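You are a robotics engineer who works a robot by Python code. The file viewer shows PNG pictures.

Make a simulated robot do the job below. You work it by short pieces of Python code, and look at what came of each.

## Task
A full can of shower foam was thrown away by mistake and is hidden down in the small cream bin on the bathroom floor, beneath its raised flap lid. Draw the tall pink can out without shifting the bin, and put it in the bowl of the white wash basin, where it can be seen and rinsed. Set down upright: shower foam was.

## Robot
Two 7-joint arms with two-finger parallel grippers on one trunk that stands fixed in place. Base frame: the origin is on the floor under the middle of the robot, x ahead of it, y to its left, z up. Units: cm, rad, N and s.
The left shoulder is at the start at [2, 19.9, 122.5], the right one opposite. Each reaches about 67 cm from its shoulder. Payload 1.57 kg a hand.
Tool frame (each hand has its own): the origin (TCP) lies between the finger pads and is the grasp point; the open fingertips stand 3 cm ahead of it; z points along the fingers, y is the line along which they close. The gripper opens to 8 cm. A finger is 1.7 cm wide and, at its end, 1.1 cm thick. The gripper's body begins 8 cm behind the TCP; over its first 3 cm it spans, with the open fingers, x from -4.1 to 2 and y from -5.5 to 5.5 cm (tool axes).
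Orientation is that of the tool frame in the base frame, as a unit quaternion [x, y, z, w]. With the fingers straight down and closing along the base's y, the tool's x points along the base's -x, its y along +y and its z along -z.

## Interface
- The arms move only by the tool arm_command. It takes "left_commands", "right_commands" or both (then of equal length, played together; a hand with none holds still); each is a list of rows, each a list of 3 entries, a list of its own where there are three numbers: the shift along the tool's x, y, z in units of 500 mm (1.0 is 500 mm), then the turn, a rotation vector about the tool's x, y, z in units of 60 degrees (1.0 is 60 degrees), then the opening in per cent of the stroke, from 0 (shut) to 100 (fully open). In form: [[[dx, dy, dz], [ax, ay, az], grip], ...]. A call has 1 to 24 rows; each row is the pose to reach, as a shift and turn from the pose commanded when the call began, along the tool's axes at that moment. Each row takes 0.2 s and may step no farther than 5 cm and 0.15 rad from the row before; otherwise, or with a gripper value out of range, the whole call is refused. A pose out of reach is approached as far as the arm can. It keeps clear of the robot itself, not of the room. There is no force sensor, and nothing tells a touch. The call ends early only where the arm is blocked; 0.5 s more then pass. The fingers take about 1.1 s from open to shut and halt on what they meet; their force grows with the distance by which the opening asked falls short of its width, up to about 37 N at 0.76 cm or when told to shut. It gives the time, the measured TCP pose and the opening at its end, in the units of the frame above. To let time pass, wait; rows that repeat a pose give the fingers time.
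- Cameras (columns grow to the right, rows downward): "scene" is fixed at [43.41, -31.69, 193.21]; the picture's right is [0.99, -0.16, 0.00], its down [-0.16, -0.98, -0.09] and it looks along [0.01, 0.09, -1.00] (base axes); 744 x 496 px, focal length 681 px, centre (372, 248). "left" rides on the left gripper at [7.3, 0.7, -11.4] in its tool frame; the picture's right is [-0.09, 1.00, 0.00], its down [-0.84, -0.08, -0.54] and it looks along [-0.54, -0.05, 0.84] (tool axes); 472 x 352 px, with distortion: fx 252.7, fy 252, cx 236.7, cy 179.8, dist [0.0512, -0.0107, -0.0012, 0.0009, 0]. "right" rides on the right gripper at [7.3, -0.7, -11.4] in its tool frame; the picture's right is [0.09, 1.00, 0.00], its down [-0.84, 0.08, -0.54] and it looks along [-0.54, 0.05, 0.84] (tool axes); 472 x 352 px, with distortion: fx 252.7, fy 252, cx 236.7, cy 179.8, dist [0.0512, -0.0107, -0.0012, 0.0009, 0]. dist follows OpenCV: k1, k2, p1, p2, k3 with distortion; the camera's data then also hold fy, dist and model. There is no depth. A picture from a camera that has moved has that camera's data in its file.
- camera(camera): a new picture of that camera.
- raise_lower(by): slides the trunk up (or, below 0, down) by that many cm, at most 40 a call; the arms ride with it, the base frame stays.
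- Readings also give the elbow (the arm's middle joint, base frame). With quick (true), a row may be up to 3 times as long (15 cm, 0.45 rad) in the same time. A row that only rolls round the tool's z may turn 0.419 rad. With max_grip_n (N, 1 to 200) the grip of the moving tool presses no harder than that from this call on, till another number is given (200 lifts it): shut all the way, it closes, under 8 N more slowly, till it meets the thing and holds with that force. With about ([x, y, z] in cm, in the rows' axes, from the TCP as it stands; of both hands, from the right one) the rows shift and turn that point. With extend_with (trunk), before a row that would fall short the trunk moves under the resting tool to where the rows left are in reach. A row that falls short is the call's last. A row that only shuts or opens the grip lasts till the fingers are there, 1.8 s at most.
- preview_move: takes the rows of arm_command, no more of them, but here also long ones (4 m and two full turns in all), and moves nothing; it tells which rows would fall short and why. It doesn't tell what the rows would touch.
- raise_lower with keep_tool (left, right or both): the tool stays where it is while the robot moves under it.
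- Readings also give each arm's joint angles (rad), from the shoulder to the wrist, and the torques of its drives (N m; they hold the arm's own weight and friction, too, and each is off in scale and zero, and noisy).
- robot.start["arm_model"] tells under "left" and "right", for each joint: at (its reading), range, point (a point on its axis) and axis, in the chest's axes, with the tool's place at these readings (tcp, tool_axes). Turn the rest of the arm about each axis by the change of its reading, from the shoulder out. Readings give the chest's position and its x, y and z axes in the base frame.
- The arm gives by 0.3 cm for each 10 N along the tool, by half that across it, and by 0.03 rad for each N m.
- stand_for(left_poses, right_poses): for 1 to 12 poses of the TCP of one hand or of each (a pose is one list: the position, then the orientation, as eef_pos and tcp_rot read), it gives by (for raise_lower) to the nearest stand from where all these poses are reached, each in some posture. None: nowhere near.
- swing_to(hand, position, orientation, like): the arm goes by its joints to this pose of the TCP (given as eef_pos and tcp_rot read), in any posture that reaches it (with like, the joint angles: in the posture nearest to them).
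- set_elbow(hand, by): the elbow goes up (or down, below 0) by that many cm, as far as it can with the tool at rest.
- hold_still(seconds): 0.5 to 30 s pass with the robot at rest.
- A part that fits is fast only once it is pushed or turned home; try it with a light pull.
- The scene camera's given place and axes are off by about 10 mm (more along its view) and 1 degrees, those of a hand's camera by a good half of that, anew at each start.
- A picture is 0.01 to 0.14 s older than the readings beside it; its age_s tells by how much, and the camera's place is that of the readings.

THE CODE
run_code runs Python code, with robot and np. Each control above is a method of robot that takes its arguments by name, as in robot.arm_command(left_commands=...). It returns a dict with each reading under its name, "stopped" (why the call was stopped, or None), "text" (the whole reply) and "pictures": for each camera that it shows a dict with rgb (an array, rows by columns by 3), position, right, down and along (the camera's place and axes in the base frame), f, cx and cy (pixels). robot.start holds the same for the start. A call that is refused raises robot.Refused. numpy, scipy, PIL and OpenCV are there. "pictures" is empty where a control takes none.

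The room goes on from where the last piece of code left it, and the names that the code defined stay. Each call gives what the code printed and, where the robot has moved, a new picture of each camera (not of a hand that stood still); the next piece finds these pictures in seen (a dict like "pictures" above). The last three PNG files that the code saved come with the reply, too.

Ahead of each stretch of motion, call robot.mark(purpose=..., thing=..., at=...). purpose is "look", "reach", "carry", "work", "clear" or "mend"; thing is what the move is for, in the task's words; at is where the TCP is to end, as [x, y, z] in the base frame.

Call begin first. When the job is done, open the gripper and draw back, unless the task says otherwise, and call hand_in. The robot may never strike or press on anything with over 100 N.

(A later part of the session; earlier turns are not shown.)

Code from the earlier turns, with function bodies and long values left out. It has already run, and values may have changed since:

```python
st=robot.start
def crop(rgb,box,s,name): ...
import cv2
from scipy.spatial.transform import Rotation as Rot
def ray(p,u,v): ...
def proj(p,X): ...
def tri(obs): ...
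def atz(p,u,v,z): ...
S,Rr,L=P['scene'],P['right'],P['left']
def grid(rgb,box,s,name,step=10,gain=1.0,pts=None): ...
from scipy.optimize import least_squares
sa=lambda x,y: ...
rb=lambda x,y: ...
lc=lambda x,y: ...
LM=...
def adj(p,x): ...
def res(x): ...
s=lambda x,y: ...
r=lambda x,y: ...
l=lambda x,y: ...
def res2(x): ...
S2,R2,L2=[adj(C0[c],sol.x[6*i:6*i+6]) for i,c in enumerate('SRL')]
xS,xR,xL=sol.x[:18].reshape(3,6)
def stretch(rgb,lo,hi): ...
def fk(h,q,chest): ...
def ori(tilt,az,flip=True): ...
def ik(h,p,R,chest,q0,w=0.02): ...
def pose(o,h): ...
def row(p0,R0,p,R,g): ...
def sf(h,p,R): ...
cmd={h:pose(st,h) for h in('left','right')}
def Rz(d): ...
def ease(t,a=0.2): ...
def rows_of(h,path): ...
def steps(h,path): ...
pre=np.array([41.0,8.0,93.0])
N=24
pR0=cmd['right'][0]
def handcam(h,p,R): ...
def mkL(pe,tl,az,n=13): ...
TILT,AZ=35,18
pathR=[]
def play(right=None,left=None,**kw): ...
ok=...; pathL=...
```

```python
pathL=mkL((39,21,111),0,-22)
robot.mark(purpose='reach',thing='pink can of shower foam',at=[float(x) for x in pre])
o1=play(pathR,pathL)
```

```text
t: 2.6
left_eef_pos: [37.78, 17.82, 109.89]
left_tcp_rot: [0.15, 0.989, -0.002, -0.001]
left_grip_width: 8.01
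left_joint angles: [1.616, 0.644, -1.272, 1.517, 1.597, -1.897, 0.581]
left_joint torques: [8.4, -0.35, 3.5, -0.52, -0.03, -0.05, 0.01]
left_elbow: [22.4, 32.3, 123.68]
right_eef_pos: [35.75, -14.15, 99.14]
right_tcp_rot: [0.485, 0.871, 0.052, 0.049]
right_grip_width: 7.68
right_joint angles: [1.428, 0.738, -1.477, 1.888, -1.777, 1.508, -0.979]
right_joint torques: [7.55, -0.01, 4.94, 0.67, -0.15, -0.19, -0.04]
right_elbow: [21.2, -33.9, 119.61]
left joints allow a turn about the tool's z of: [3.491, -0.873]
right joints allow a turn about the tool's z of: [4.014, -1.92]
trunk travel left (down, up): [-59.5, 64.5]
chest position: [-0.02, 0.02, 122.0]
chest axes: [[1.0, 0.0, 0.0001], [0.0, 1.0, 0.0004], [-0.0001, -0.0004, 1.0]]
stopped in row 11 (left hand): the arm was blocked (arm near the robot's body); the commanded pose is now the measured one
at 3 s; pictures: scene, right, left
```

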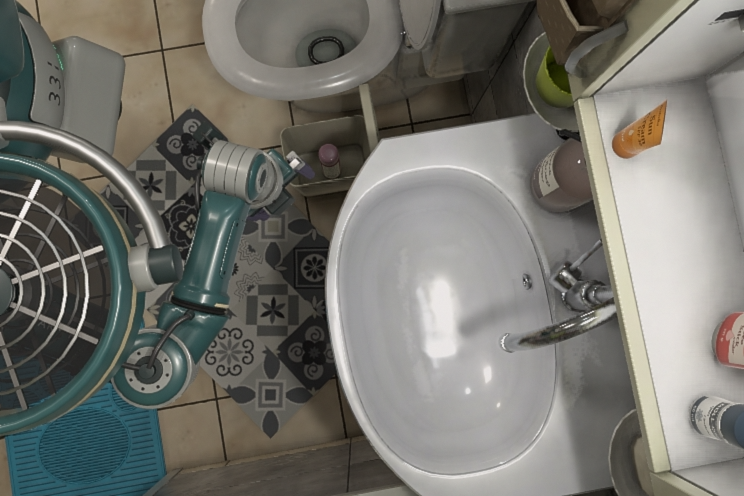

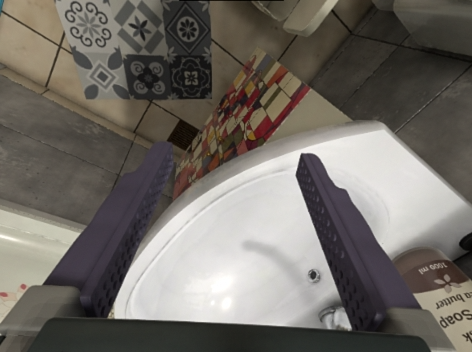

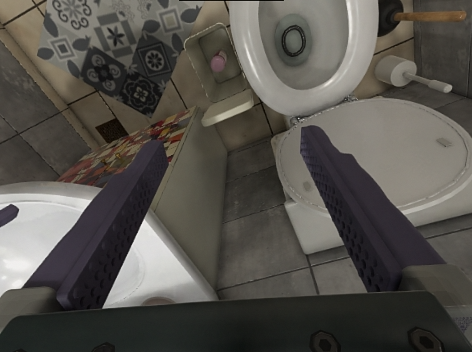

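```python
pic1=dict(seen)
def sync(o):
    for h in('left','right'): cmd[h]=pose(o,h)
sync(o1)
def play(right=None,left=None,**kw):
    a={}
    if right is not None:a['right_commands']=rows_of('right',right)
    if left is not None:a['left_commands']=rows_of('left',left)
    o=robot.arm_command(**a,**kw)
    for h,pa in(('right',right),('left',left)):
        if pa is not None: cmd[h]=(np.array(pa[-1][0],float),pa[-1][1])
    if o['stopped']: sync(o)
    print(o['text']);return o
def line(h,p,R,g,n,a=0.25,pad=0,g0=None):
    p0,R0=cmd[h];rv=Rot.from_matrix(R@R0.T).as_rotvec();out=[]
    for i in range(1,n+1):
        u=ease(i/n,a);out.append((p0+(np.array(p)-p0)*u,Rot.from_rotvec(rv*u).as_matrix()@R0,g if g0 is None else g0+(g-g0)*u))
    return out+[out[-1]]*pad
pre=np.array([41.0,8.0,92.5])
pathR=line('right',pre,ori(TILT,AZ),90,18,0.2,g0=96)
pathL=line('left',(42,21.5,109.9),ori(0,-25,False),100,7,0.3,pad=11)
print(steps('right',pathR))
t=robot.preview_move(left_commands=rows_of('left',pathL),right_commands=rows_of('right',pathR))['text'];print(t)
if t.startswith('every row'):
    robot.mark(purpose='reach',thing='pink can of shower foam',at=[float(x) for x in pre])
    o2=play(pathR,pathL)
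```

```text
(np.float64(1.65), 0.129)
every row is in reach
t: 6.6
left_eef_pos: [41.99, 21.36, 109.91]
left_tcp_rot: [0.216, 0.976, -0.002, 0.0]
left_grip_width: 8.01
left_joint angles: [1.646, 0.588, -1.295, 1.185, 1.511, -1.89, 0.161]
left_joint torques: [8.65, 0.15, 3.27, 0.07, -0.03, -0.03, 0.03]
left_elbow: [23.28, 30.99, 124.3]
right_eef_pos: [40.9, 7.97, 92.7]
right_tcp_rot: [0.943, 0.148, 0.294, -0.045]
right_grip_width: 7.21
right_joint angles: [1.049, -0.016, -1.435, 1.4, -2.648, 1.323, 1.115]
right_joint torques: [8.84, -2.07, 4.28, 2.51, -0.44, -0.3, -0.07]
right_elbow: [22.97, -16.78, 110.57]
left joints allow a turn about the tool's z of: [0.0, -2.793]
right joints allow a turn about the tool's z of: [2.094, -4.363]
trunk travel left (down, up): [-59.5, 64.5]
chest position: [-0.01, -0.09, 121.95]
chest axes: [[1.0, 0.0, 0.0001], [0.0, 1.0, 0.0001], [-0.0001, -0.0001, 1.0]]
at 7 s; pictures: scene, right, left
```

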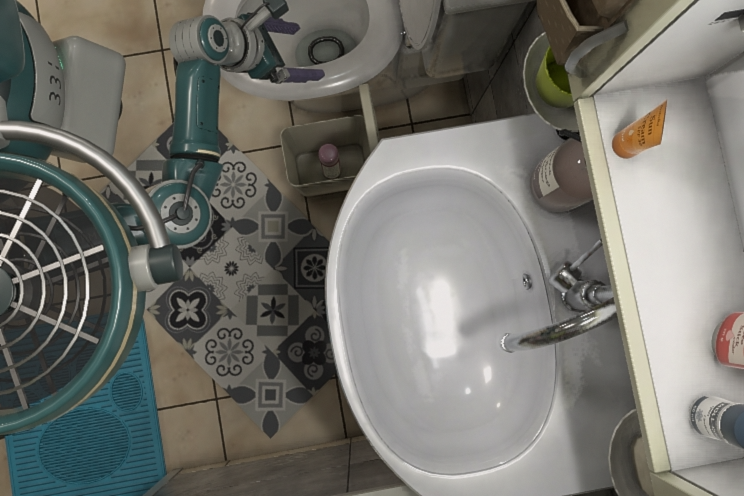

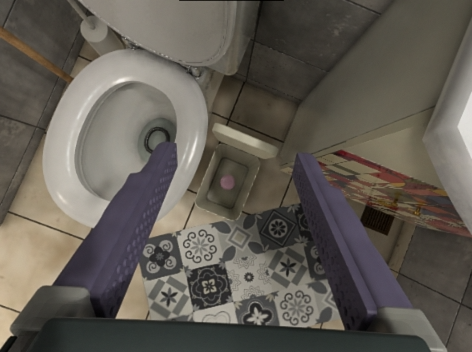

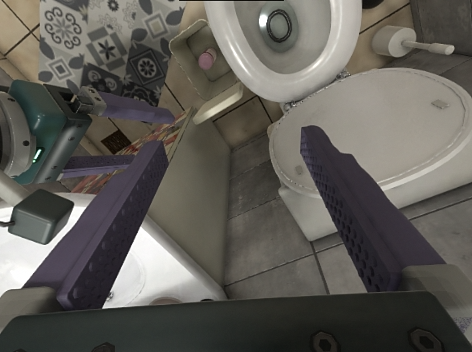

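```python
pic2=dict(seen)
robot.mark(purpose='reach',thing='pink can of shower foam',at=[41.0,8.0,52.7])
o3=robot.raise_lower(by=-40);print(o3['text'])
for h in cmd: cmd[h]=(cmd[h][0]+[0,0,-40],cmd[h][1])
```

```text
t: 12.1
left_eef_pos: [41.97, 21.37, 70.04]
left_tcp_rot: [0.216, 0.976, -0.001, -0.001]
left_grip_width: 8.01
left_joint angles: [1.635, 0.588, -1.281, 1.189, 1.503, -1.895, 0.162]
left_joint torques: [8.53, 0.28, 3.15, 0.16, -0.05, -0.04, 0.04]
left_elbow: [23.21, 30.92, 84.46]
right_eef_pos: [40.89, 7.94, 52.56]
right_tcp_rot: [0.943, 0.15, 0.294, -0.046]
right_grip_width: 7.21
right_joint angles: [1.049, -0.012, -1.44, 1.403, -2.646, 1.318, 1.117]
right_joint torques: [7.99, -1.69, 4.14, 2.54, -0.52, -0.42, -0.04]
right_elbow: [22.79, -16.83, 70.39]
trunk travel left (down, up): [-19.5, 104.5]
chest position: [-0.04, 0.02, 82.07]
chest axes: [[1.0, 0.0, 0.0], [0.0, 1.0, 0.0], [0.0, 0.0, 1.0]]
at 12 s; pictures: scene, right, left
```

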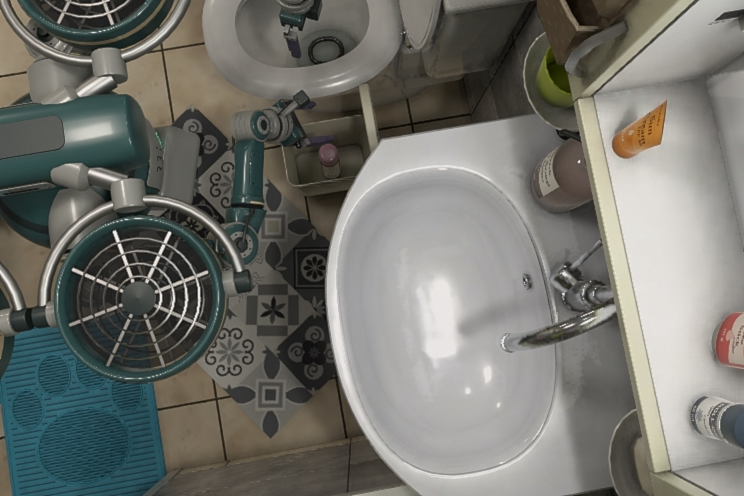

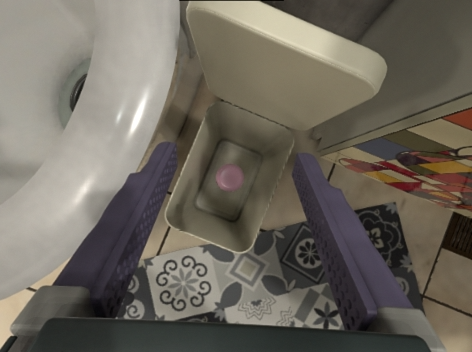

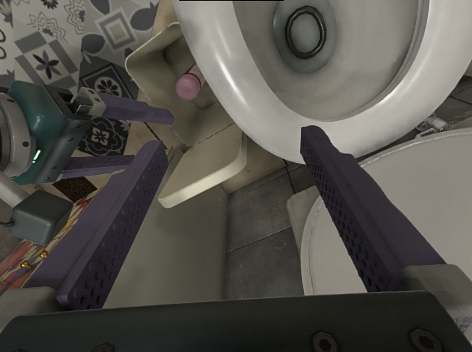

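```python
pic3=dict(seen)
def corr(h,p):
    # carry the fitted mount error along with the hand camera
    P0=st['pictures'][h];P1={'left':L2,'right':R2}[h]
    B=lambda c:np.stack([c['right'],c['down'],c['along']],1)
    M=B(p)@B(P0).T;q=dict(p);q['position']=np.array(p['position'])+M@(P1['position']-P0['position'])
    for k in('right','down','along'):q[k]=M@P1[k]
    return q
grid(pic3['right']['rgb'],(150,85,310,265),6,'a.png',10,1.4)
grid(pic3['left']['rgb'],(110,10,270,215),6,'b.png',10,1.4)
grid(pic2['right']['rgb'],(130,110,330,330),5,'c.png',10,1.3)
```

```text
at 12 s; pictures: a.png, b.png, c.png
```

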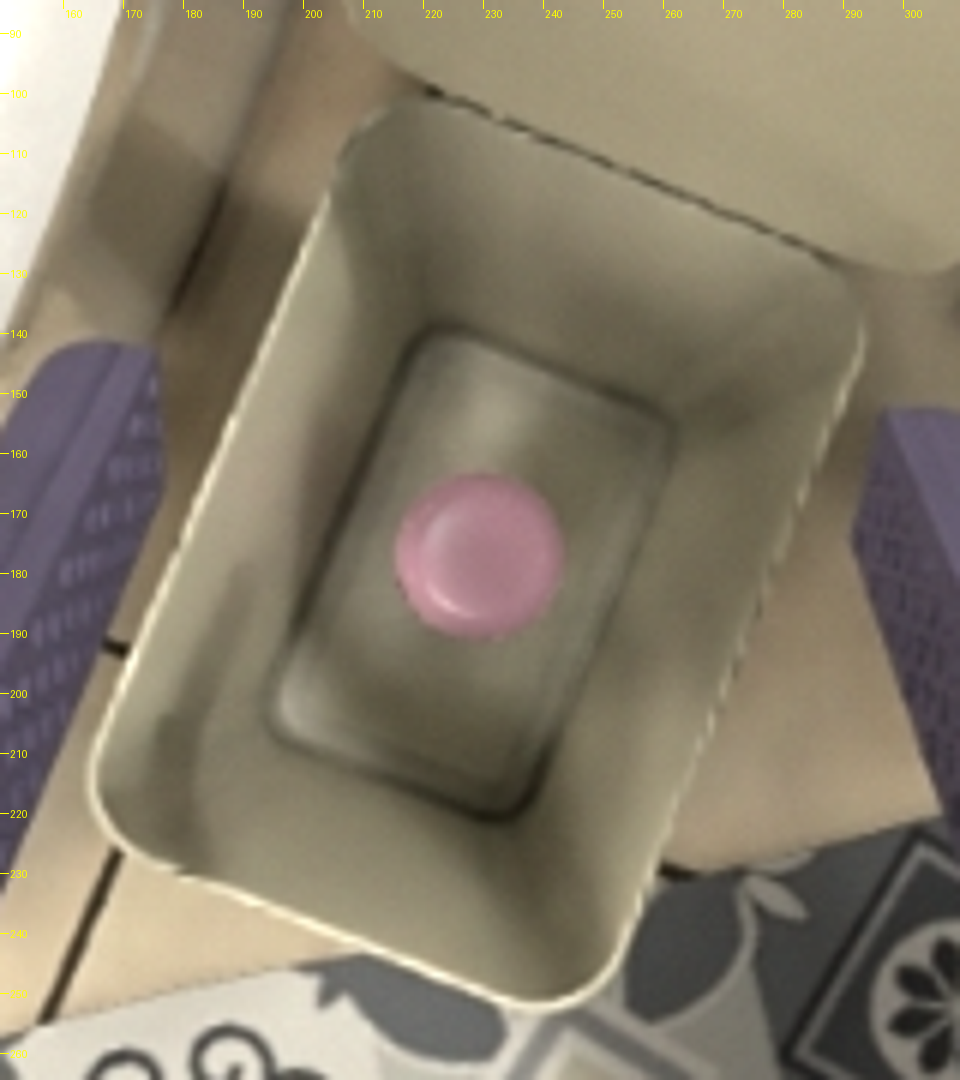

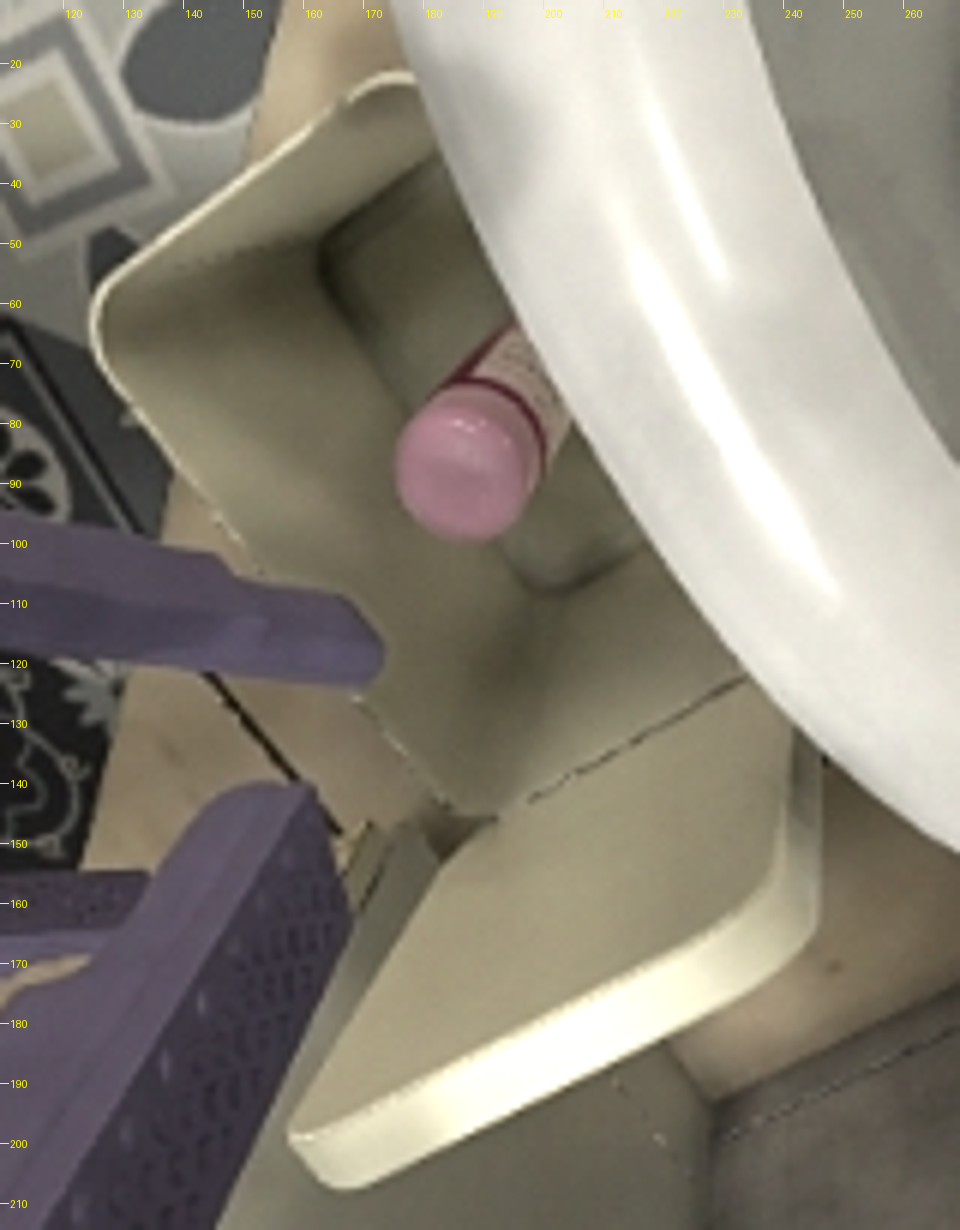

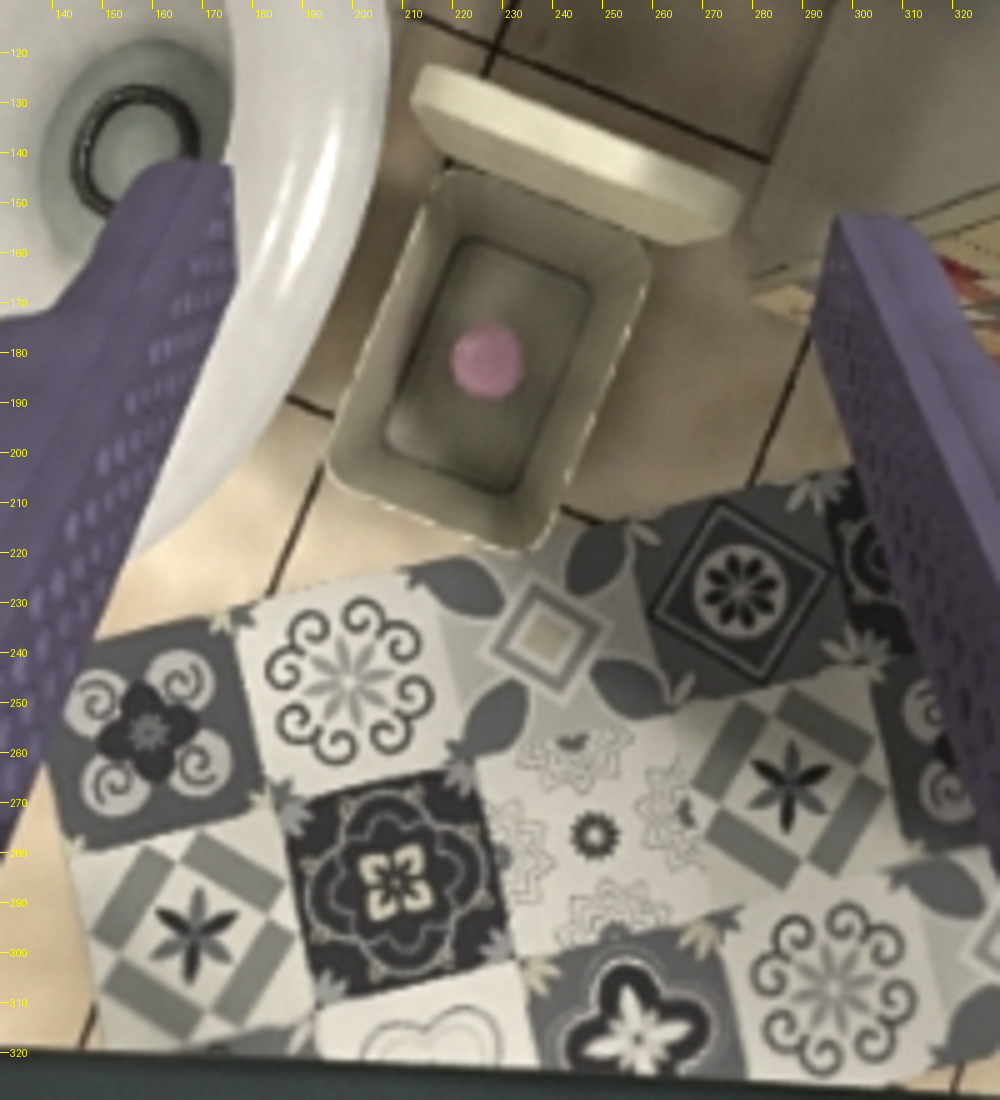

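```python
R3,L3,R2b=corr('right',pic3['right']),corr('left',pic3['left']),corr('right',pic2['right'])
ra=lambda x,y:(R3,150+x/6-.5,85+y/6-.5)
lb=lambda x,y:(L3,110+x/6-.5,10+y/6-.5)
rc=lambda x,y:(R2b,130+x/5-.5,110+y/5-.5)
print(R3['position'],L3['position'])
print('cap',tri([ra(480,556),lb(463,470)]),tri([ra(480,556),lb(463,470),rc(488,361),(R2,*LM['cap'][0]['R']),(L2,*LM['cap'][0]['L'])]))
print('cap from above',atz(*ra(480,556),21),atz(*rc(488,361),21),'dia',np.linalg.norm(atz(*ra(396,556),20.5)-atz(*ra(565,556),20.5)))
print('flower',atz(*rc(741,591),.3),'tile',atz(*rc(497,47),0))
for z in (24,25,26,27):
    print(z,'near edge x R',atz(*ra(300,927),z)[0],'L',atz(*lb(230,190),z)[0],'R2b',atz(*rc(420,520),z)[0],'R0',atz(R2,*r(450,188)[1:],z)[0],'L0',atz(L2,*l(380,165)[1:],z)[0],
      '| -y edge R',atz(*ra(750,630),z)[1],'L',atz(*lb(215,515),z)[1],'R0',atz(R2,*r(262,390)[1:],z)[1],'S',atz(S2,*s(450,728)[1:],z)[1],
      '| +y R',atz(*ra(200,500),z)[1],'R0',atz(R2,*r(540,410)[1:],z)[1],'S',atz(S2,*s(420,372)[1:],z)[1],'| far R',atz(*ra(620,168),z)[0],'L',atz(*lb(640,740),z)[0])
for z in (40,42,44,46):
    print(z,'seat inner',[tuple(map(float,atz(R3,u,v,z)[:2])) for u,v in[(94,30),(85,80),(60,135)]],[tuple(map(float,atz(L3,u,v,z)[:2])) for u,v in[(234,10),(248,52),(275,92)]])
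```

```text
[40.20180641  8.1208135  66.55798177] [36.12124063 25.059823   81.54018436]
cap (array([42.4 ,  7.8 , 19.29]), [0.05, 0.05]) (array([42.16,  8.13, 21.33]), [0.34, 0.26, 0.42, 0.41, 0.2])
cap from above [42.27  7.8  21.  ] [42.32  7.73 21.  ] dia 5.133078998028376
flower [ 33.01 -19.44   0.3 ] tile [67.74 17.04  0.  ]
24 near edge x R 30.72 L 31.13 R2b 31.03 R0 30.94 L0 30.94 | -y edge R -0.03 L 0.29 R0 1.15 S 0.79 | +y R 15.61 R0 16.38 S 15.96 | far R 53.83 L 53.91
25 near edge x R 30.94 L 31.22 R2b 31.14 R0 30.89 L0 30.91 | -y edge R 0.16 L 0.72 R0 0.89 S 0.59 | +y R 15.43 R0 15.95 S 15.67 | far R 53.51 L 53.6
26 near edge x R 31.16 L 31.3 R2b 31.25 R0 30.84 L0 30.87 | -y edge R 0.36 L 1.15 R0 0.63 S 0.4 | +y R 15.25 R0 15.52 S 15.39 | far R 53.19 L 53.29
27 near edge x R 31.38 L 31.39 R2b 31.36 R0 30.79 L0 30.84 | -y edge R 0.55 L 1.58 R0 0.37 S 0.21 | +y R 15.08 R0 15.09 S 15.11 | far R 52.87 L 52.98
40 seat inner [(49.93, 26.29), (44.89, 25.16), (38.8, 25.18)] [(35.53, 25.03), (40.82, 24.28), (47.91, 25.27)]
42 seat inner [(49.2, 24.92), (44.54, 23.88), (38.91, 23.9)] [(35.55, 25.04), (40.6, 24.32), (47.34, 25.26)]
44 seat inner [(48.47, 23.55), (44.19, 22.6), (39.01, 22.61)] [(35.58, 25.04), (40.37, 24.35), (46.78, 25.25)]
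46 seat inner [(47.73, 22.18), (43.83, 21.31), (39.12, 21.33)] [(35.61, 25.04), (40.14, 24.39), (46.21, 25.24)]
at 12 s; pictures: none, as the robot has not moved
```

```python
robot.mark(purpose='reach',thing='pink can of shower foam',at=[41.0,8.0,33.1])
o4=robot.raise_lower(by=-19.5);print(o4['text'])
for h in cmd: cmd[h]=(cmd[h][0]+[0,0,-19.5],cmd[h][1])
```

```text
t: 15.1
left_eef_pos: [42.03, 21.41, 50.52]
left_tcp_rot: [0.216, 0.976, -0.001, -0.001]
left_grip_width: 8.01
left_joint angles: [1.634, 0.586, -1.279, 1.187, 1.499, -1.895, 0.161]
left_joint torques: [8.58, 0.28, 3.09, -0.02, -0.05, -0.02, 0.05]
left_elbow: [23.21, 31.09, 64.57]
right_eef_pos: [40.87, 7.89, 33.17]
right_tcp_rot: [0.943, 0.149, 0.294, -0.046]
right_grip_width: 7.21
right_joint angles: [1.049, -0.014, -1.44, 1.403, -2.646, 1.319, 1.117]
right_joint torques: [7.97, -2.6, 4.06, 2.32, -0.51, -0.45, -0.01]
right_elbow: [23.03, -17.07, 51.03]
trunk travel left (down, up): [0.0, 124.0]
chest position: [0.01, -0.05, 62.56]
chest axes: [[1.0, 0.0, 0.0001], [0.0, 1.0, 0.0001], [-0.0001, -0.0001, 1.0]]
at 15 s; pictures: scene, right, left
```

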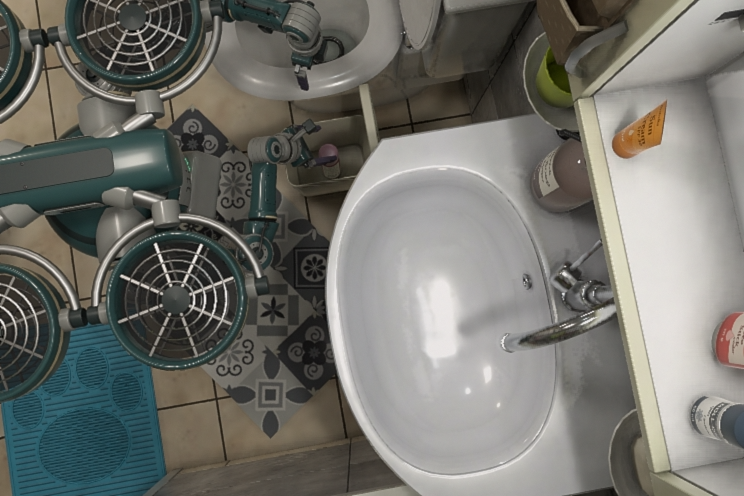

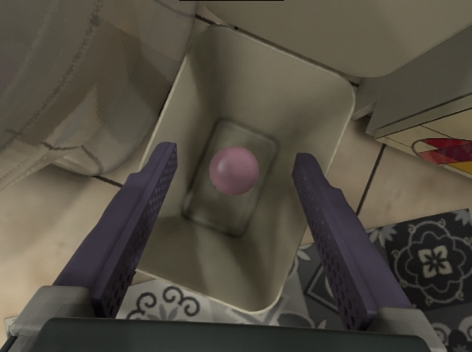

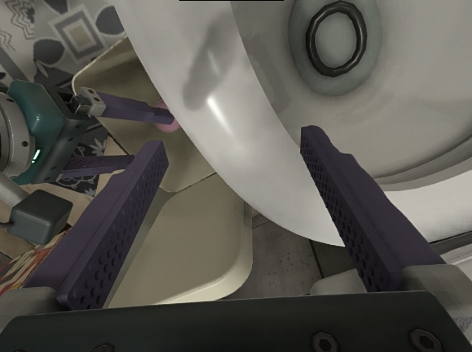

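```python
pic4=dict(seen)
views={'S':('S',pic2['scene']),'R0':('R',Rr),'L0':('L',L),'R1':('R',pic1['right']),'L1':('L',pic1['left']),'R2':('R',pic2['right']),'L2':('L',pic2['left']),'R3':('R',pic3['right']),'L3':('L',pic3['left']),'R4':('R',pic4['right']),'L4':('L',pic4['left'])}
def cur(k):
    c,p=views[k]
    return adj(p,xS) if c=='S' else corr({'R':'right','L':'left'}[c],p)
def rect(p,rgb,c,half,res=0.15,z=0.3):
    g=np.arange(-half,half+1)*res;X,Y=np.meshgrid(g+c[0],g+c[1])
    uv=proj(p,np.stack([X.ravel(),Y.ravel(),np.full(X.size,z)],1)).reshape(*X.shape,2).astype(np.float32)
    H,W=rgb.shape[:2];inside=(uv[...,0]>1)&(uv[...,0]<W-2)&(uv[...,1]>2)&(uv[...,1]<H-2)
    return cv2.remap(rgb.astype(np.float32).mean(2),uv[...,0],uv[...,1],cv2.INTER_CUBIC),inside
obs={}
for u,v in [(313,267),(313,352),(272,309),(272,225),(231,268),(232,184),(229,351),(270,394),(191,140),(188,310),(293,246),(293,288),(252,205),(292,330),(212,162),(252,246),(300,267),(285,215),(262,200)]:
    c=atz(cur('S'),u,v,.3);T,_=rect(cur('S'),views['S'][1]['rgb'],c,22)
    d={'S':(u,v)}
    for k in views:
        if k=='S':continue
        if (c-cur(k)['position'])@cur(k)['along']<10: continue
        I,ins=rect(cur(k),views[k][1]['rgb'],c,36)
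        if not ins[12:-12,12:-12].all():continue
        m=cv2.matchTemplate(I,T,cv2.TM_CCOEFF_NORMED);_,mx,_,(i,j)=cv2.minMaxLoc(m)
        if mx<0.85 or min(i,j)==0 or max(i,j)==m.shape[0]-1:continue
        di=.5*(m[j,i-1]-m[j,i+1])/(m[j,i-1]-2*m[j,i]+m[j,i+1]);dj=.5*(m[j-1,i]-m[j+1,i])/(m[j-1,i]-2*m[j,i]+m[j+1,i])
        d[k]=tuple(proj(cur(k),c+[(i+di-14)*.15,(j+dj-14)*.15,0])[0])
    if len(d)>1: obs[f'rug{u}_{v}']=(d,0.3)
print({n:list(d[0]) for n,d in obs.items()})
for n in LM:
    if n in('cap','rimNp','rimNm','flower','clover'):continue
    obs[n]=({{'S':'S','R':'R0','L':'L0'}[c]:uv for c,uv in LM[n][0].items()},LM[n][1])
def capfit(rgb,c,r0):
    a=rgb.astype(np.float32);m=(a[...,0]-a[...,1])/(a.sum(2)+20);pts=[]
    from scipy.ndimage import map_coordinates as mc
    for t in np.linspace(0,2*np.pi,72,endpoint=False):
        rr=np.arange(r0*.6,r0*1.4,.1);pr_=mc(m,[c[1]+rr*np.sin(t),c[0]+rr*np.cos(t)],order=1)
        th=(pr_[:8].mean()+pr_[-8:].mean())/2;k=np.where(pr_>th)[0][-1];pts.append((c[0]+rr[k]*np.cos(t),c[1]+rr[k]*np.sin(t)))
    pts=np.array(pts);return least_squares(lambda x:np.hypot(*(pts-x[:2]).T)-x[2],[*c,r0],loss='soft_l1',f_scale=.3).x
cf={k:capfit(views[k][1]['rgb'],c,r0) for k,c,r0 in(('R2',(227,181.7),7.3),('R3',(229.5,177),14),('R4',(234,171),24))}
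print(cf)
grid(pic4['right']['rgb'],(130,10,370,330),4,'a.png',10,1.8)
grid(pic4['left']['rgb'],(60,20,260,220),5,'b.png',10,1.5)
```

```text
{'rug313_267': ['S', 'R0', 'L0', 'R1', 'L1', 'R2', 'L2'], 'rug313_352': ['S', 'L0', 'R1', 'L1'], 'rug272_309': ['S', 'R1', 'L1', 'R2', 'L2', 'L3'], 'rug272_225': ['S', 'L1', 'R2', 'L2', 'R3', 'L3'], 'rug231_268': ['S', 'R2'], 'rug232_184': ['S', 'R2', 'R3'], 'rug229_351': ['S', 'R1', 'R2', 'L2'], 'rug270_394': ['S', 'R1', 'L1', 'L2'], 'rug188_310': ['S', 'R2'], 'rug293_246': ['S', 'R0', 'L0', 'L1', 'R2', 'L2', 'R3', 'L3', 'R4'], 'rug293_288': ['S', 'L0', 'R1', 'L1', 'R2', 'L2', 'R3', 'L3'], 'rug252_205': ['S', 'R2', 'R3'], 'rug292_330': ['S', 'R1', 'L1', 'R2', 'L2'], 'rug252_246': ['S', 'R2', 'R3'], 'rug300_267': ['S', 'R0', 'L0', 'L1', 'R2', 'L2', 'R3', 'L3'], 'rug285_215': ['S', 'R0', 'L1', 'R2', 'L2'], 'rug262_200': ['S', 'R2', 'R3']}
{'R2': array([226.88318452, 181.84591318,   7.80129208]), 'R3': array([229.16085697, 177.29470428,  14.24655365]), 'R4': array([233.37214526, 169.99540199,  24.95672028])}
at 15 s; pictures: a.png, b.png
```

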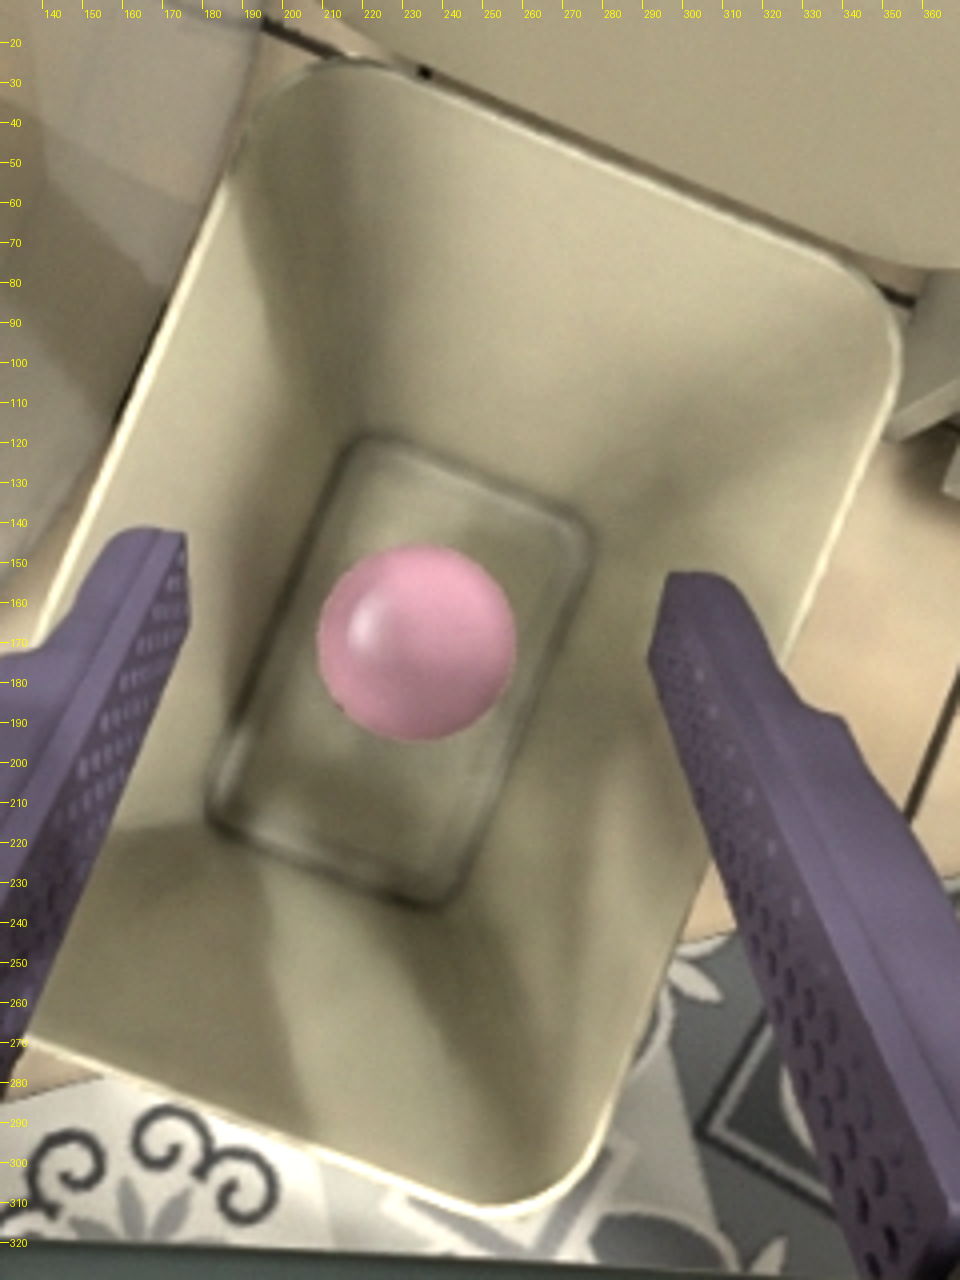

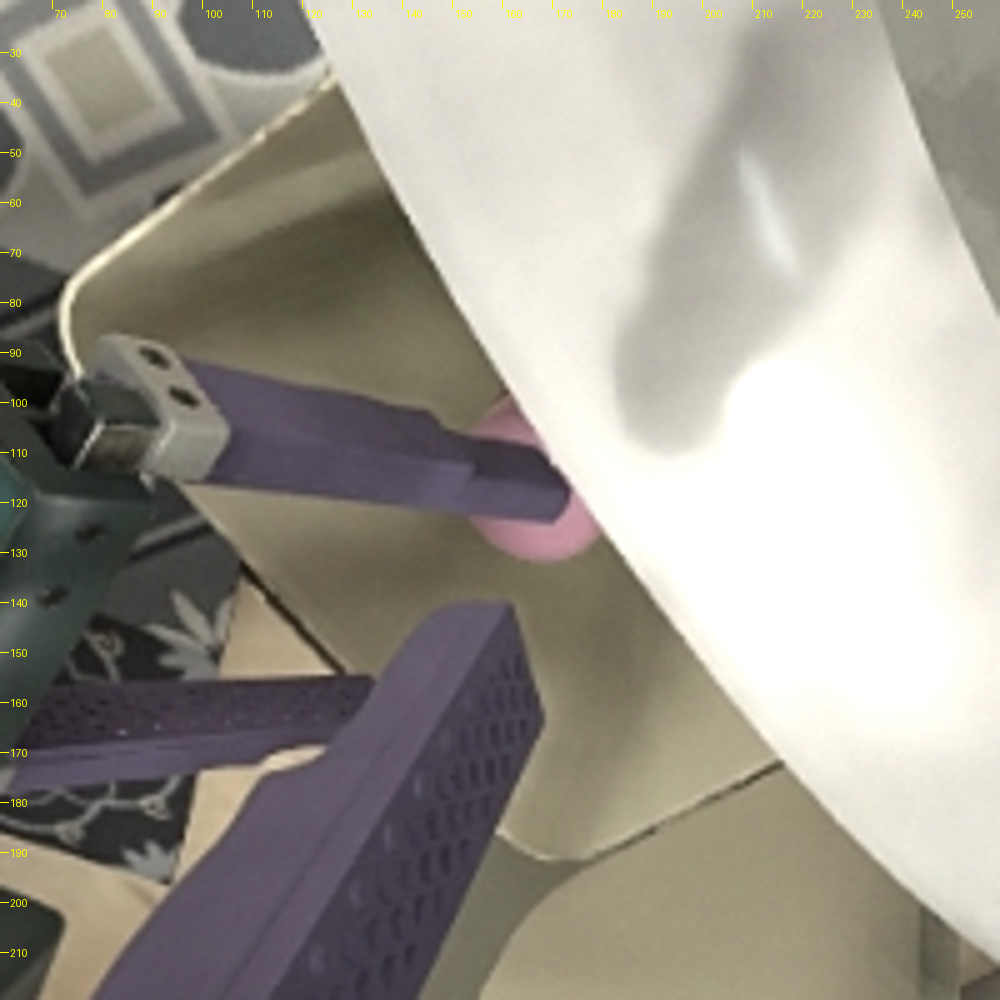

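```python
def adjm(p,x):
    B=np.stack([p['right'],p['down'],p['along']],1);q=dict(p)
    q['position']=np.array(p['position'])+B@x[:3];B2=B@Rot.from_rotvec(x[3:6]).as_matrix()
    q['right'],q['down'],q['along']=B2.T;return q
obs['cap']=({'R2':tuple(cf['R2'][:2]),'R3':tuple(cf['R3'][:2]),'R4':tuple(cf['R4'][:2]),'L3':lb(463,470)[1:],'R0':LM['cap'][0]['R'],'L0':LM['cap'][0]['L'],'S':LM['cap'][0]['S']},None)
a4=lambda x,y:(130+x/4-.5,10+y/4-.5)
b4=lambda x,y:(60+x/5-.5,20+y/5-.5)
edges={'near':[('R4',a4(40,1043)),('R4',a4(430,1198)),('R3',ra(180,872)[1:]),('R3',ra(480,995)[1:]),('L3',lb(140,260)[1:]),('L3',lb(320,122)[1:]),('L4',b4(130,240)),('L4',b4(320,88)),('R0',r(450,188)[1:]),('L0',l(380,165)[1:]),('R2',rc(420,520)[1:])],
'my':[('R4',a4(790,655)),('R4',a4(870,450)),('R4',a4(620,1090)),('R3',ra(750,630)[1:]),('R3',ra(850,380)[1:]),('R3',ra(650,890)[1:]),('L3',lb(215,515)[1:]),('L3',lb(125,400)[1:]),('L3',lb(400,745)[1:]),('R0',r(262,390)[1:]),('S',s(450,728)[1:])],
'py':[('R4',a4(50,610)),('R4',a4(215,210)),('R3',ra(200,500)[1:]),('R3',ra(110,715)[1:]),('R3',ra(310,232)[1:]),('R0',r(540,410)[1:]),('S',s(420,372)[1:])],
'far':[('R4',a4(450,97)),('R4',a4(800,250)),('R3',ra(620,170)[1:]),('L3',lb(640,738)[1:]),('L4',b4(700,800))]}
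on=list(obs);vk=list(views)
X0=np.array([tri([(cur(k),*uv) for k,uv in obs[n][0].items()])[0] for n in on])
def cams(x):
    m={'S':x[:6],'R':x[6:12],'L':x[12:18]};e=x[18:18+6*len(vk)].reshape(-1,6)
    return {k:adjm(views[k][1],m[views[k][0]]+e[i]) for i,k in enumerate(vk)}
n0=18+6*len(vk)
def res3(x):
    C=cams(x);out=[x[:3]/1.0,x[3:6]/.012,x[6:9]/.4,x[9:12]/.007,x[12:15]/.4,x[15:18]/.007,(x[18:n0].reshape(-1,6)/[.06,.06,.06,.0015,.0015,.0015]).ravel()]
    zr,yaw,xn,xf,ym,yp=x[n0:n0+6];X=x[n0+6:].reshape(-1,3)
    for k in vk:
        idx=[i for i,n in enumerate(on) if k in obs[n][0]]
        if idx: out.append(((proj(C[k],X[idx])-np.array([obs[on[i]][0][k] for i in idx]))/.5).ravel())
    out.append([(X[i,2]-obs[n][1])/.2 for i,n in enumerate(on) if obs[n][1] is not None])
    for e,(ax,val) in {'near':(0,xn),'far':(0,xf),'my':(1,ym),'py':(1,yp)}.items():
        for k,uv in edges[e]:
            o_,d=ray(C[k],*uv);t=(zr-o_[2])/d[2];Q=Rz(-np.degrees(yaw))@(o_+d*t-[42,8,0])
            out.append([(Q[ax]-val)/(t/C[k]['f']*.7)])
    out.append((proj(adjm(S,x[:6]),[(34.48,0.75,103.8)])[0]-(249.8,78.2))/1.0)
    return np.concatenate(out)
x0=np.r_[np.zeros(n0),26,0,-11,11,-7.5,7.5,X0.ravel()]
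sol3=least_squares(res3,x0,loss='soft_l1',x_scale='jac',max_nfev=30)
x=sol3.x;sd=np.sqrt(np.diag(np.linalg.inv(sol3.jac.T@sol3.jac)))
print(sol3.cost,len(sol3.fun),x[:18].reshape(3,6).round(4));print('rim',x[n0:n0+6].round(3),sd[n0:n0+6].round(2))
for n,Xn,e in zip(on,x[n0+6:].reshape(-1,3),sd[n0+6:].reshape(-1,3)):
    if n in('cap','ovf','bcorner'):print(n,Xn.round(2),e.round(2))
C=cams(x);mount={'scene':x[:6],'right':x[6:12],'left':x[12:18]}
cap=x[n0+6:].reshape(-1,3)[on.index('cap')]
print({k:(proj(C[k],cap)[0]-uv).round(1) for k,uv in obs['cap'][0].items()})
print('shadow',tri([(C['S'],465,329),(C['L0'],44.5,215.5)]))
pR,RR=pose(o4,'right')
tips=[pR+RR@np.array([sx*.85,sy*3.6,3]) for sx in(1,-1) for sy in(-1,1)]
print('tips',proj(C['R4'],tips).round(1),'seen',a4(185,535),a4(668,573),a4(190,625),a4(648,655))
print('tips in L4',proj(C['L4'],[pR+RR@np.array([sx*.85,sy,3]) for sx in(1,-1) for sy in(-3.6,-4.7)]).round(1))
```

```text
17.479211744983992 368 [[ 4.583e-01  1.610e-01  1.510e-01 -1.100e-03  1.830e-02  1.390e-02]
 [-7.730e-02 -1.921e-01 -1.077e-01 -3.000e-03 -2.000e-03  1.000e-04]
 [ 1.329e-01  1.359e-01  2.239e-01 -2.200e-03  6.000e-04  3.100e-03]]
rim [ 2.4467e+01  5.0000e-03 -1.0958e+01  1.1452e+01 -7.6020e+00  7.7770e+00] [0.25 0.01 0.14 0.17 0.13 0.15]
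ovf [ 71.09 -32.54  82.94] [0.29 0.18 0.28]
bcorner [51.55 -6.44 86.81] [0.19 0.13 0.35]
cap [42.23  8.18 21.14] [0.13 0.12 0.43]
{'R2': array([ 0.2, -0.2]), 'R3': array([ 0. , -0.1]), 'R4': array([-0.1,  0.2]), 'L3': array([0.2, 0.3]), 'R0': array([0.3, 0.6]), 'L0': array([ 0.2, -0.3]), 'S': array([-0.2,  0.8])}
shadow (array([ 60.93, -38.88,  74.59]), [0.04, 0.04])
tips [[179.5 137.5]
 [296.1 147.5]
 [180.4 161.9]
 [290.3 170.8]] seen (175.75, 143.25) (296.5, 152.75) (177.0, 165.75) (291.5, 173.25)
tips in L4 [[171.5 126.7]
 [176.5 120.4]
 [163.9 116.9]
 [168.6 110.5]]
at 15 s; pictures: none, as the robot has not moved
```

```python
Rg=ori(TILT,AZ)
G=np.array([42.23,8.18,19.6])-0.8*Rg[:,2]
off=cmd['right'][0]-np.array(o4['right_eef_pos']);print(G,off)
pathR=line('right',G+off*[0.7,0.7,0.5],Rg,90,10,0.35)
t=robot.preview_move(right_commands=rows_of('right',pathR))['text'];print(t)
if t.startswith('every row'):
    robot.mark(purpose='reach',thing='pink can of shower foam',at=[float(v) for v in G])
    o5=play(pathR)
```

```text
[41.79359711  8.03820411 20.25532164] [ 0.13  0.11 -0.17]
every row is in reach
t: 17.4
left_eef_pos: [42.01, 21.4, 50.52]
left_tcp_rot: [0.216, 0.976, -0.001, -0.001]
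left_grip_width: 8.01
left_joint angles: [1.635, 0.586, -1.278, 1.185, 1.499, -1.899, 0.159]
left_joint torques: [8.96, 0.11, 3.21, 0.03, -0.05, -0.07, 0.02]
left_elbow: [23.08, 30.82, 64.75]
right_eef_pos: [41.76, 7.98, 20.24]
right_tcp_rot: [0.943, 0.15, 0.294, -0.047]
right_grip_width: 7.21
right_joint angles: [0.904, -0.227, -1.705, 0.721, -2.676, 0.775, 1.164]
right_joint torques: [8.23, -2.73, 2.73, 2.05, -0.45, -0.29, 0.01]
right_elbow: [19.62, -11.76, 48.13]
right joints allow a turn about the tool's z of: [1.92, -1.92]
trunk travel left (down, up): [0.0, 124.0]
chest position: [-0.03, -0.03, 62.38]
chest axes: [[1.0, 0.0, 0.0], [0.0, 1.0, 0.0], [0.0, 0.0, 1.0]]
at 17 s; pictures: scene, right
```

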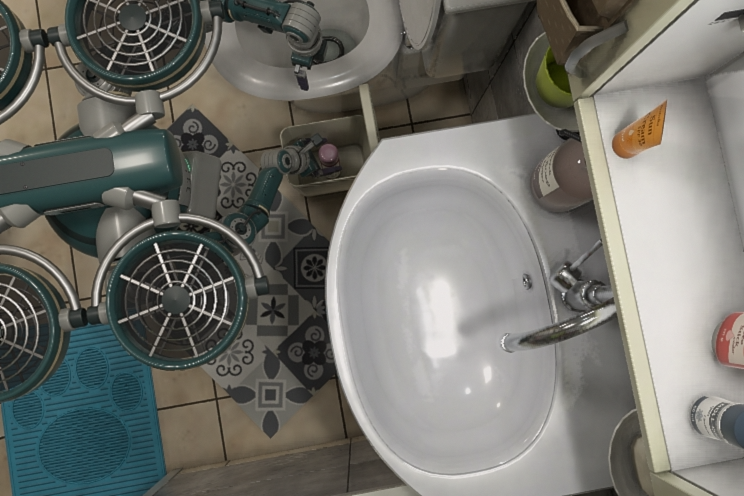

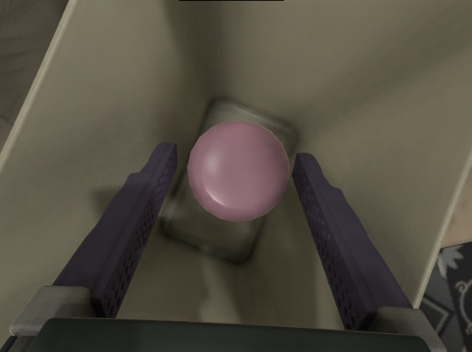

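```python
pic5=dict(seen);pic5['left']=robot.camera(camera='left')['pictures']['left']
cam=lambda h,p:adjm(p,mount[h])
c5=capfit(pic5['right']['rgb'],(238,171),50);print(c5)
C5=cam('right',pic5['right'])
z4=cam('right',pic4['right'])['position'][2];z5=C5['position'][2]
for b in(0,.3,.6):
    r4,r5=cf['R4'][2]-b,c5[2]-b;z=(r5*z5-r4*z4)/(r5-r4);print(b,z,r5*(z5-z)/252.4,atz(C5,c5[0],c5[1],z))
pR,RR=pose(o5,'right');print('cap in tool',RR.T@(atz(C5,c5[0],c5[1],21.1)-pR))
grid(pic5['left']['rgb'],(60,20,260,220),5,'b.png',10,1.5)
```

```text
[237.13152788 170.56488494  50.92415348]
0 21.22413947251619 2.516964160691044 [42.12  8.37 21.22]
0.3 21.374099774770265 2.4720587301292025 [42.11  8.37 21.37]
0.6 21.52406007702434 2.4275097820608336 [42.09  8.38 21.52]
cap in tool [ 0.87772252 -0.25626147 -0.4387861 ]
at 17 s; pictures: b.png
```

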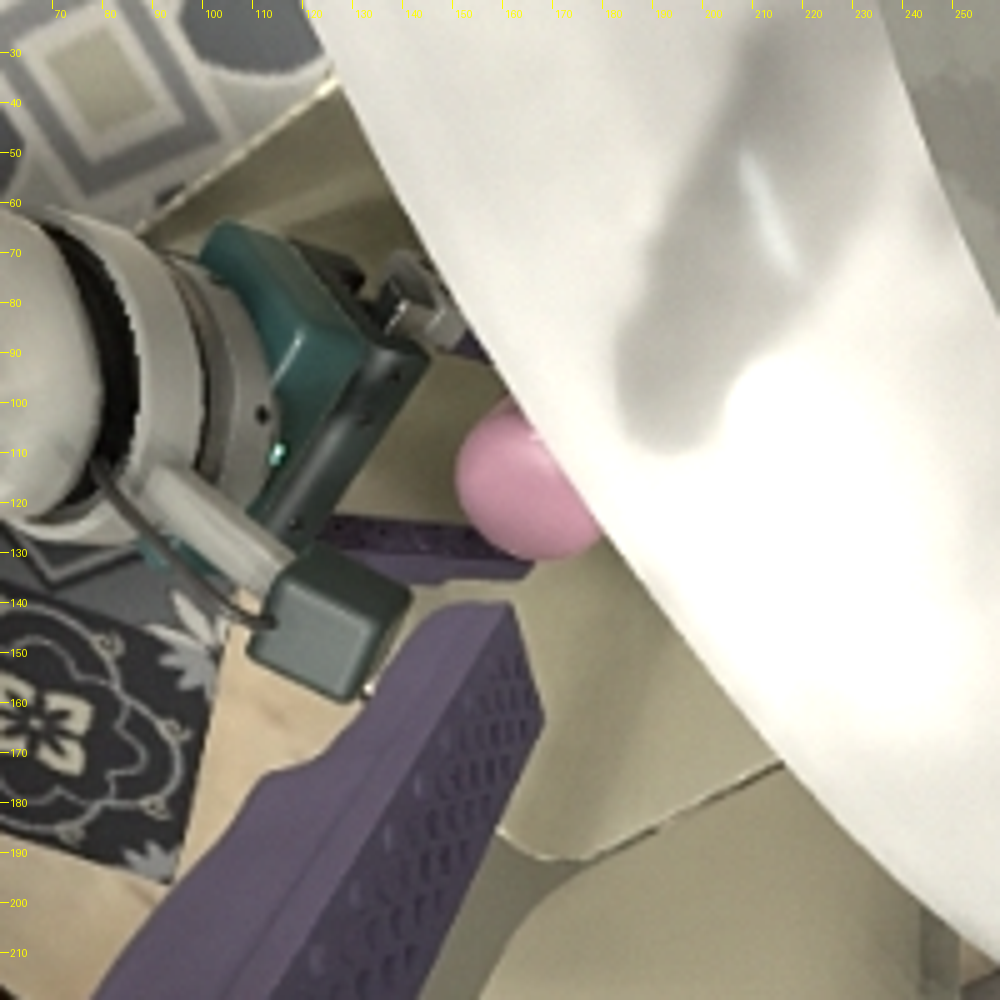

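```python
robot.mark(purpose='reach',thing='pink can of shower foam',at=[float(v) for v in G])
o6=play([(cmd['right'][0],cmd['right'][1],0)],max_grip_n=30)
```

```text
t: 18.6
left_eef_pos: [42.02, 21.4, 50.52]
left_tcp_rot: [0.216, 0.976, -0.001, -0.001]
left_grip_width: 8.01
left_joint angles: [1.635, 0.586, -1.278, 1.185, 1.499, -1.899, 0.159]
left_joint torques: [9.03, -0.46, 3.07, 0.04, -0.06, -0.08, 0.04]
left_elbow: [23.08, 30.82, 64.75]
right_eef_pos: [41.78, 7.96, 20.25]
right_tcp_rot: [0.943, 0.149, 0.295, -0.046]
right_grip_width: 4.87
right_joint angles: [0.904, -0.227, -1.705, 0.721, -2.676, 0.775, 1.164]
right_joint torques: [8.17, -2.6, 3.04, 2.36, -0.37, -0.36, -0.05]
right_elbow: [19.62, -11.76, 48.13]
right joints allow a turn about the tool's z of: [1.92, -1.92]
trunk travel left (down, up): [0.0, 124.0]
chest position: [-0.03, -0.04, 62.38]
chest axes: [[1.0, 0.0, 0.0], [0.0, 1.0, -0.0001], [0.0, 0.0001, 1.0]]
at 19 s; pictures: scene, right
```

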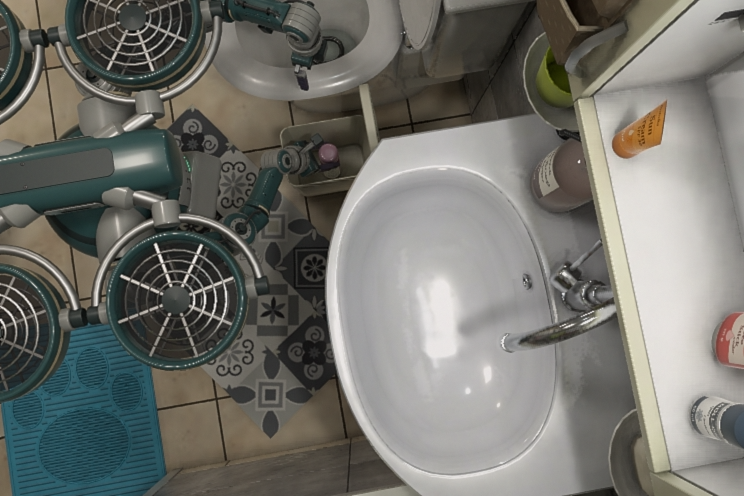

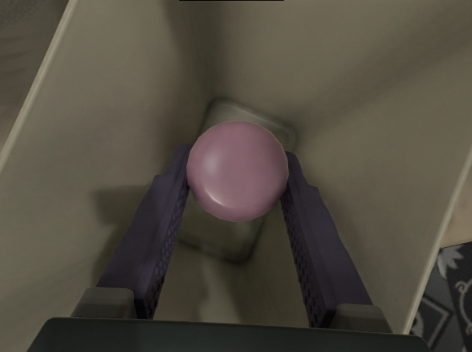

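```python
pic6=dict(seen)
robot.mark(purpose='carry',thing='pink can of shower foam',at=[41.8,8.0,55.2])
o7=robot.raise_lower(by=35);print(o7['text'])
for h in cmd: cmd[h]=(cmd[h][0]+[0,0,35],cmd[h][1])
```

```text
t: 19.9
left_eef_pos: [41.97, 21.42, 53.09]
left_tcp_rot: [0.216, 0.976, -0.001, -0.001]
left_grip_width: 8.01
left_joint angles: [1.642, 0.583, -1.278, 1.178, 1.501, -1.902, 0.157]
left_joint torques: [8.77, -0.59, 3.17, 0.11, -0.09, 0.03, 0.05]
left_elbow: [22.93, 31.06, 67.07]
right_eef_pos: [41.68, 7.98, 22.6]
right_tcp_rot: [0.943, 0.15, 0.294, -0.046]
right_grip_width: 4.9
right_joint angles: [0.925, -0.225, -1.754, 0.731, -2.642, 0.77, 1.192]
right_joint torques: [8.69, -3.19, 3.09, 1.39, -0.47, -0.46, -0.09]
right_elbow: [19.86, -12.03, 50.83]
trunk travel left (down, up): [-2.4, 121.6]
chest position: [-0.18, -0.04, 64.84]
chest axes: [[1.0, 0.0, -0.0008], [0.0, 1.0, -0.0002], [0.0008, 0.0002, 1.0]]
stopped: the arm was blocked (arm near the robot's body); the commanded pose is now the measured one
at 20 s; pictures: scene, right, left
```

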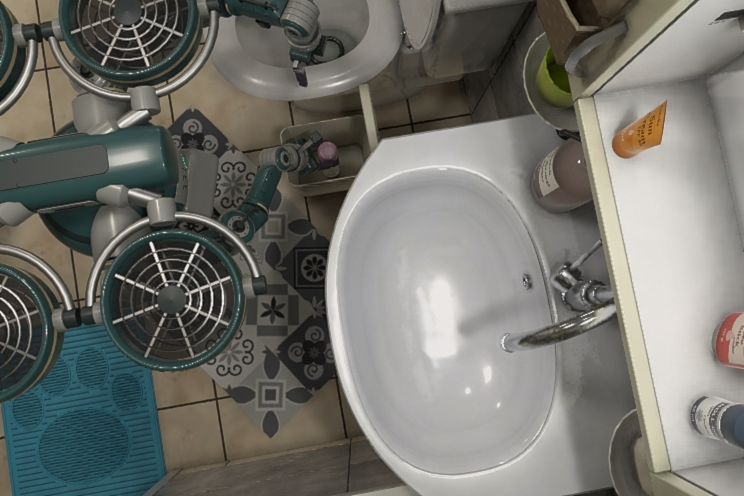

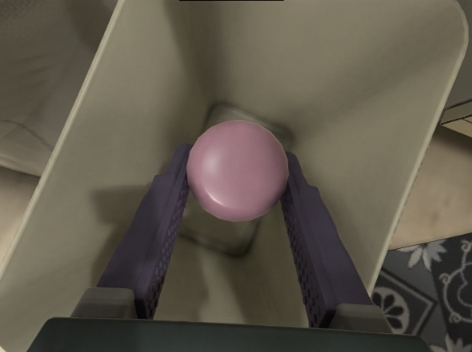

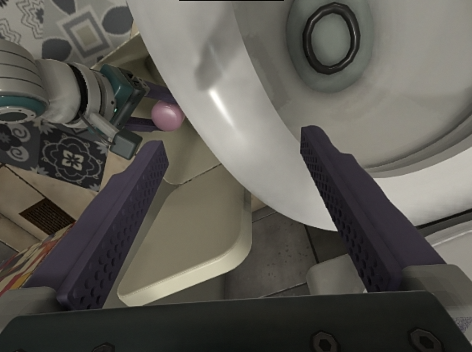

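```python
sync(o7)
print(capfit(seen['right']['rgb'],(238,171),50),capfit(pic6['right']['rgb'],(238,171),50))
tgt=np.array([41.9,7.9,46.0])
pathR=line('right',tgt,Rg,0,13,0.3)
pathL=line('left',cmd['left'][0]+[0.5,0.5,-2.5],cmd['left'][1],100,6,0.3,pad=7)
t=robot.preview_move(left_commands=rows_of('left',pathL),right_commands=rows_of('right',pathR))['text'];print(t)
if t.startswith('every row'):
    robot.mark(purpose='carry',thing='pink can of shower foam',at=[float(v) for v in tgt])
    o8=play(pathR,pathL)
```

```text
[236.040395   170.44401996  51.12516323] [235.96246165 170.70401787  51.15631877]
every row is in reach
t: 23.0
left_eef_pos: [42.58, 21.96, 50.59]
left_tcp_rot: [0.216, 0.976, -0.001, -0.001]
left_grip_width: 8.01
left_joint angles: [1.614, 0.606, -1.354, 1.183, 1.517, -1.81, 0.14]
left_joint torques: [9.1, -0.24, 3.31, -0.11, -0.05, -0.07, 0.02]
left_elbow: [23.26, 31.48, 66.61]
right_eef_pos: [41.95, 7.92, 45.94]
right_tcp_rot: [0.942, 0.148, 0.298, -0.047]
right_grip_width: 4.9
right_joint angles: [1.396, 0.009, -1.445, 1.497, -2.316, 1.426, 1.166]
right_joint torques: [10.0, -0.19, 5.28, 1.57, -0.7, -0.38, 0.0]
right_elbow: [25.65, -17.35, 61.0]
left joints allow a turn about the tool's z of: [3.142, -2.793]
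right joints allow a turn about the tool's z of: [2.269, -1.745]
trunk travel left (down, up): [-2.4, 121.6]
chest position: [-0.04, -0.03, 65.02]
chest axes: [[1.0, 0.0, -0.0001], [0.0, 1.0, 0.0], [0.0001, 0.0, 1.0]]
at 23 s; pictures: scene, right, left
```

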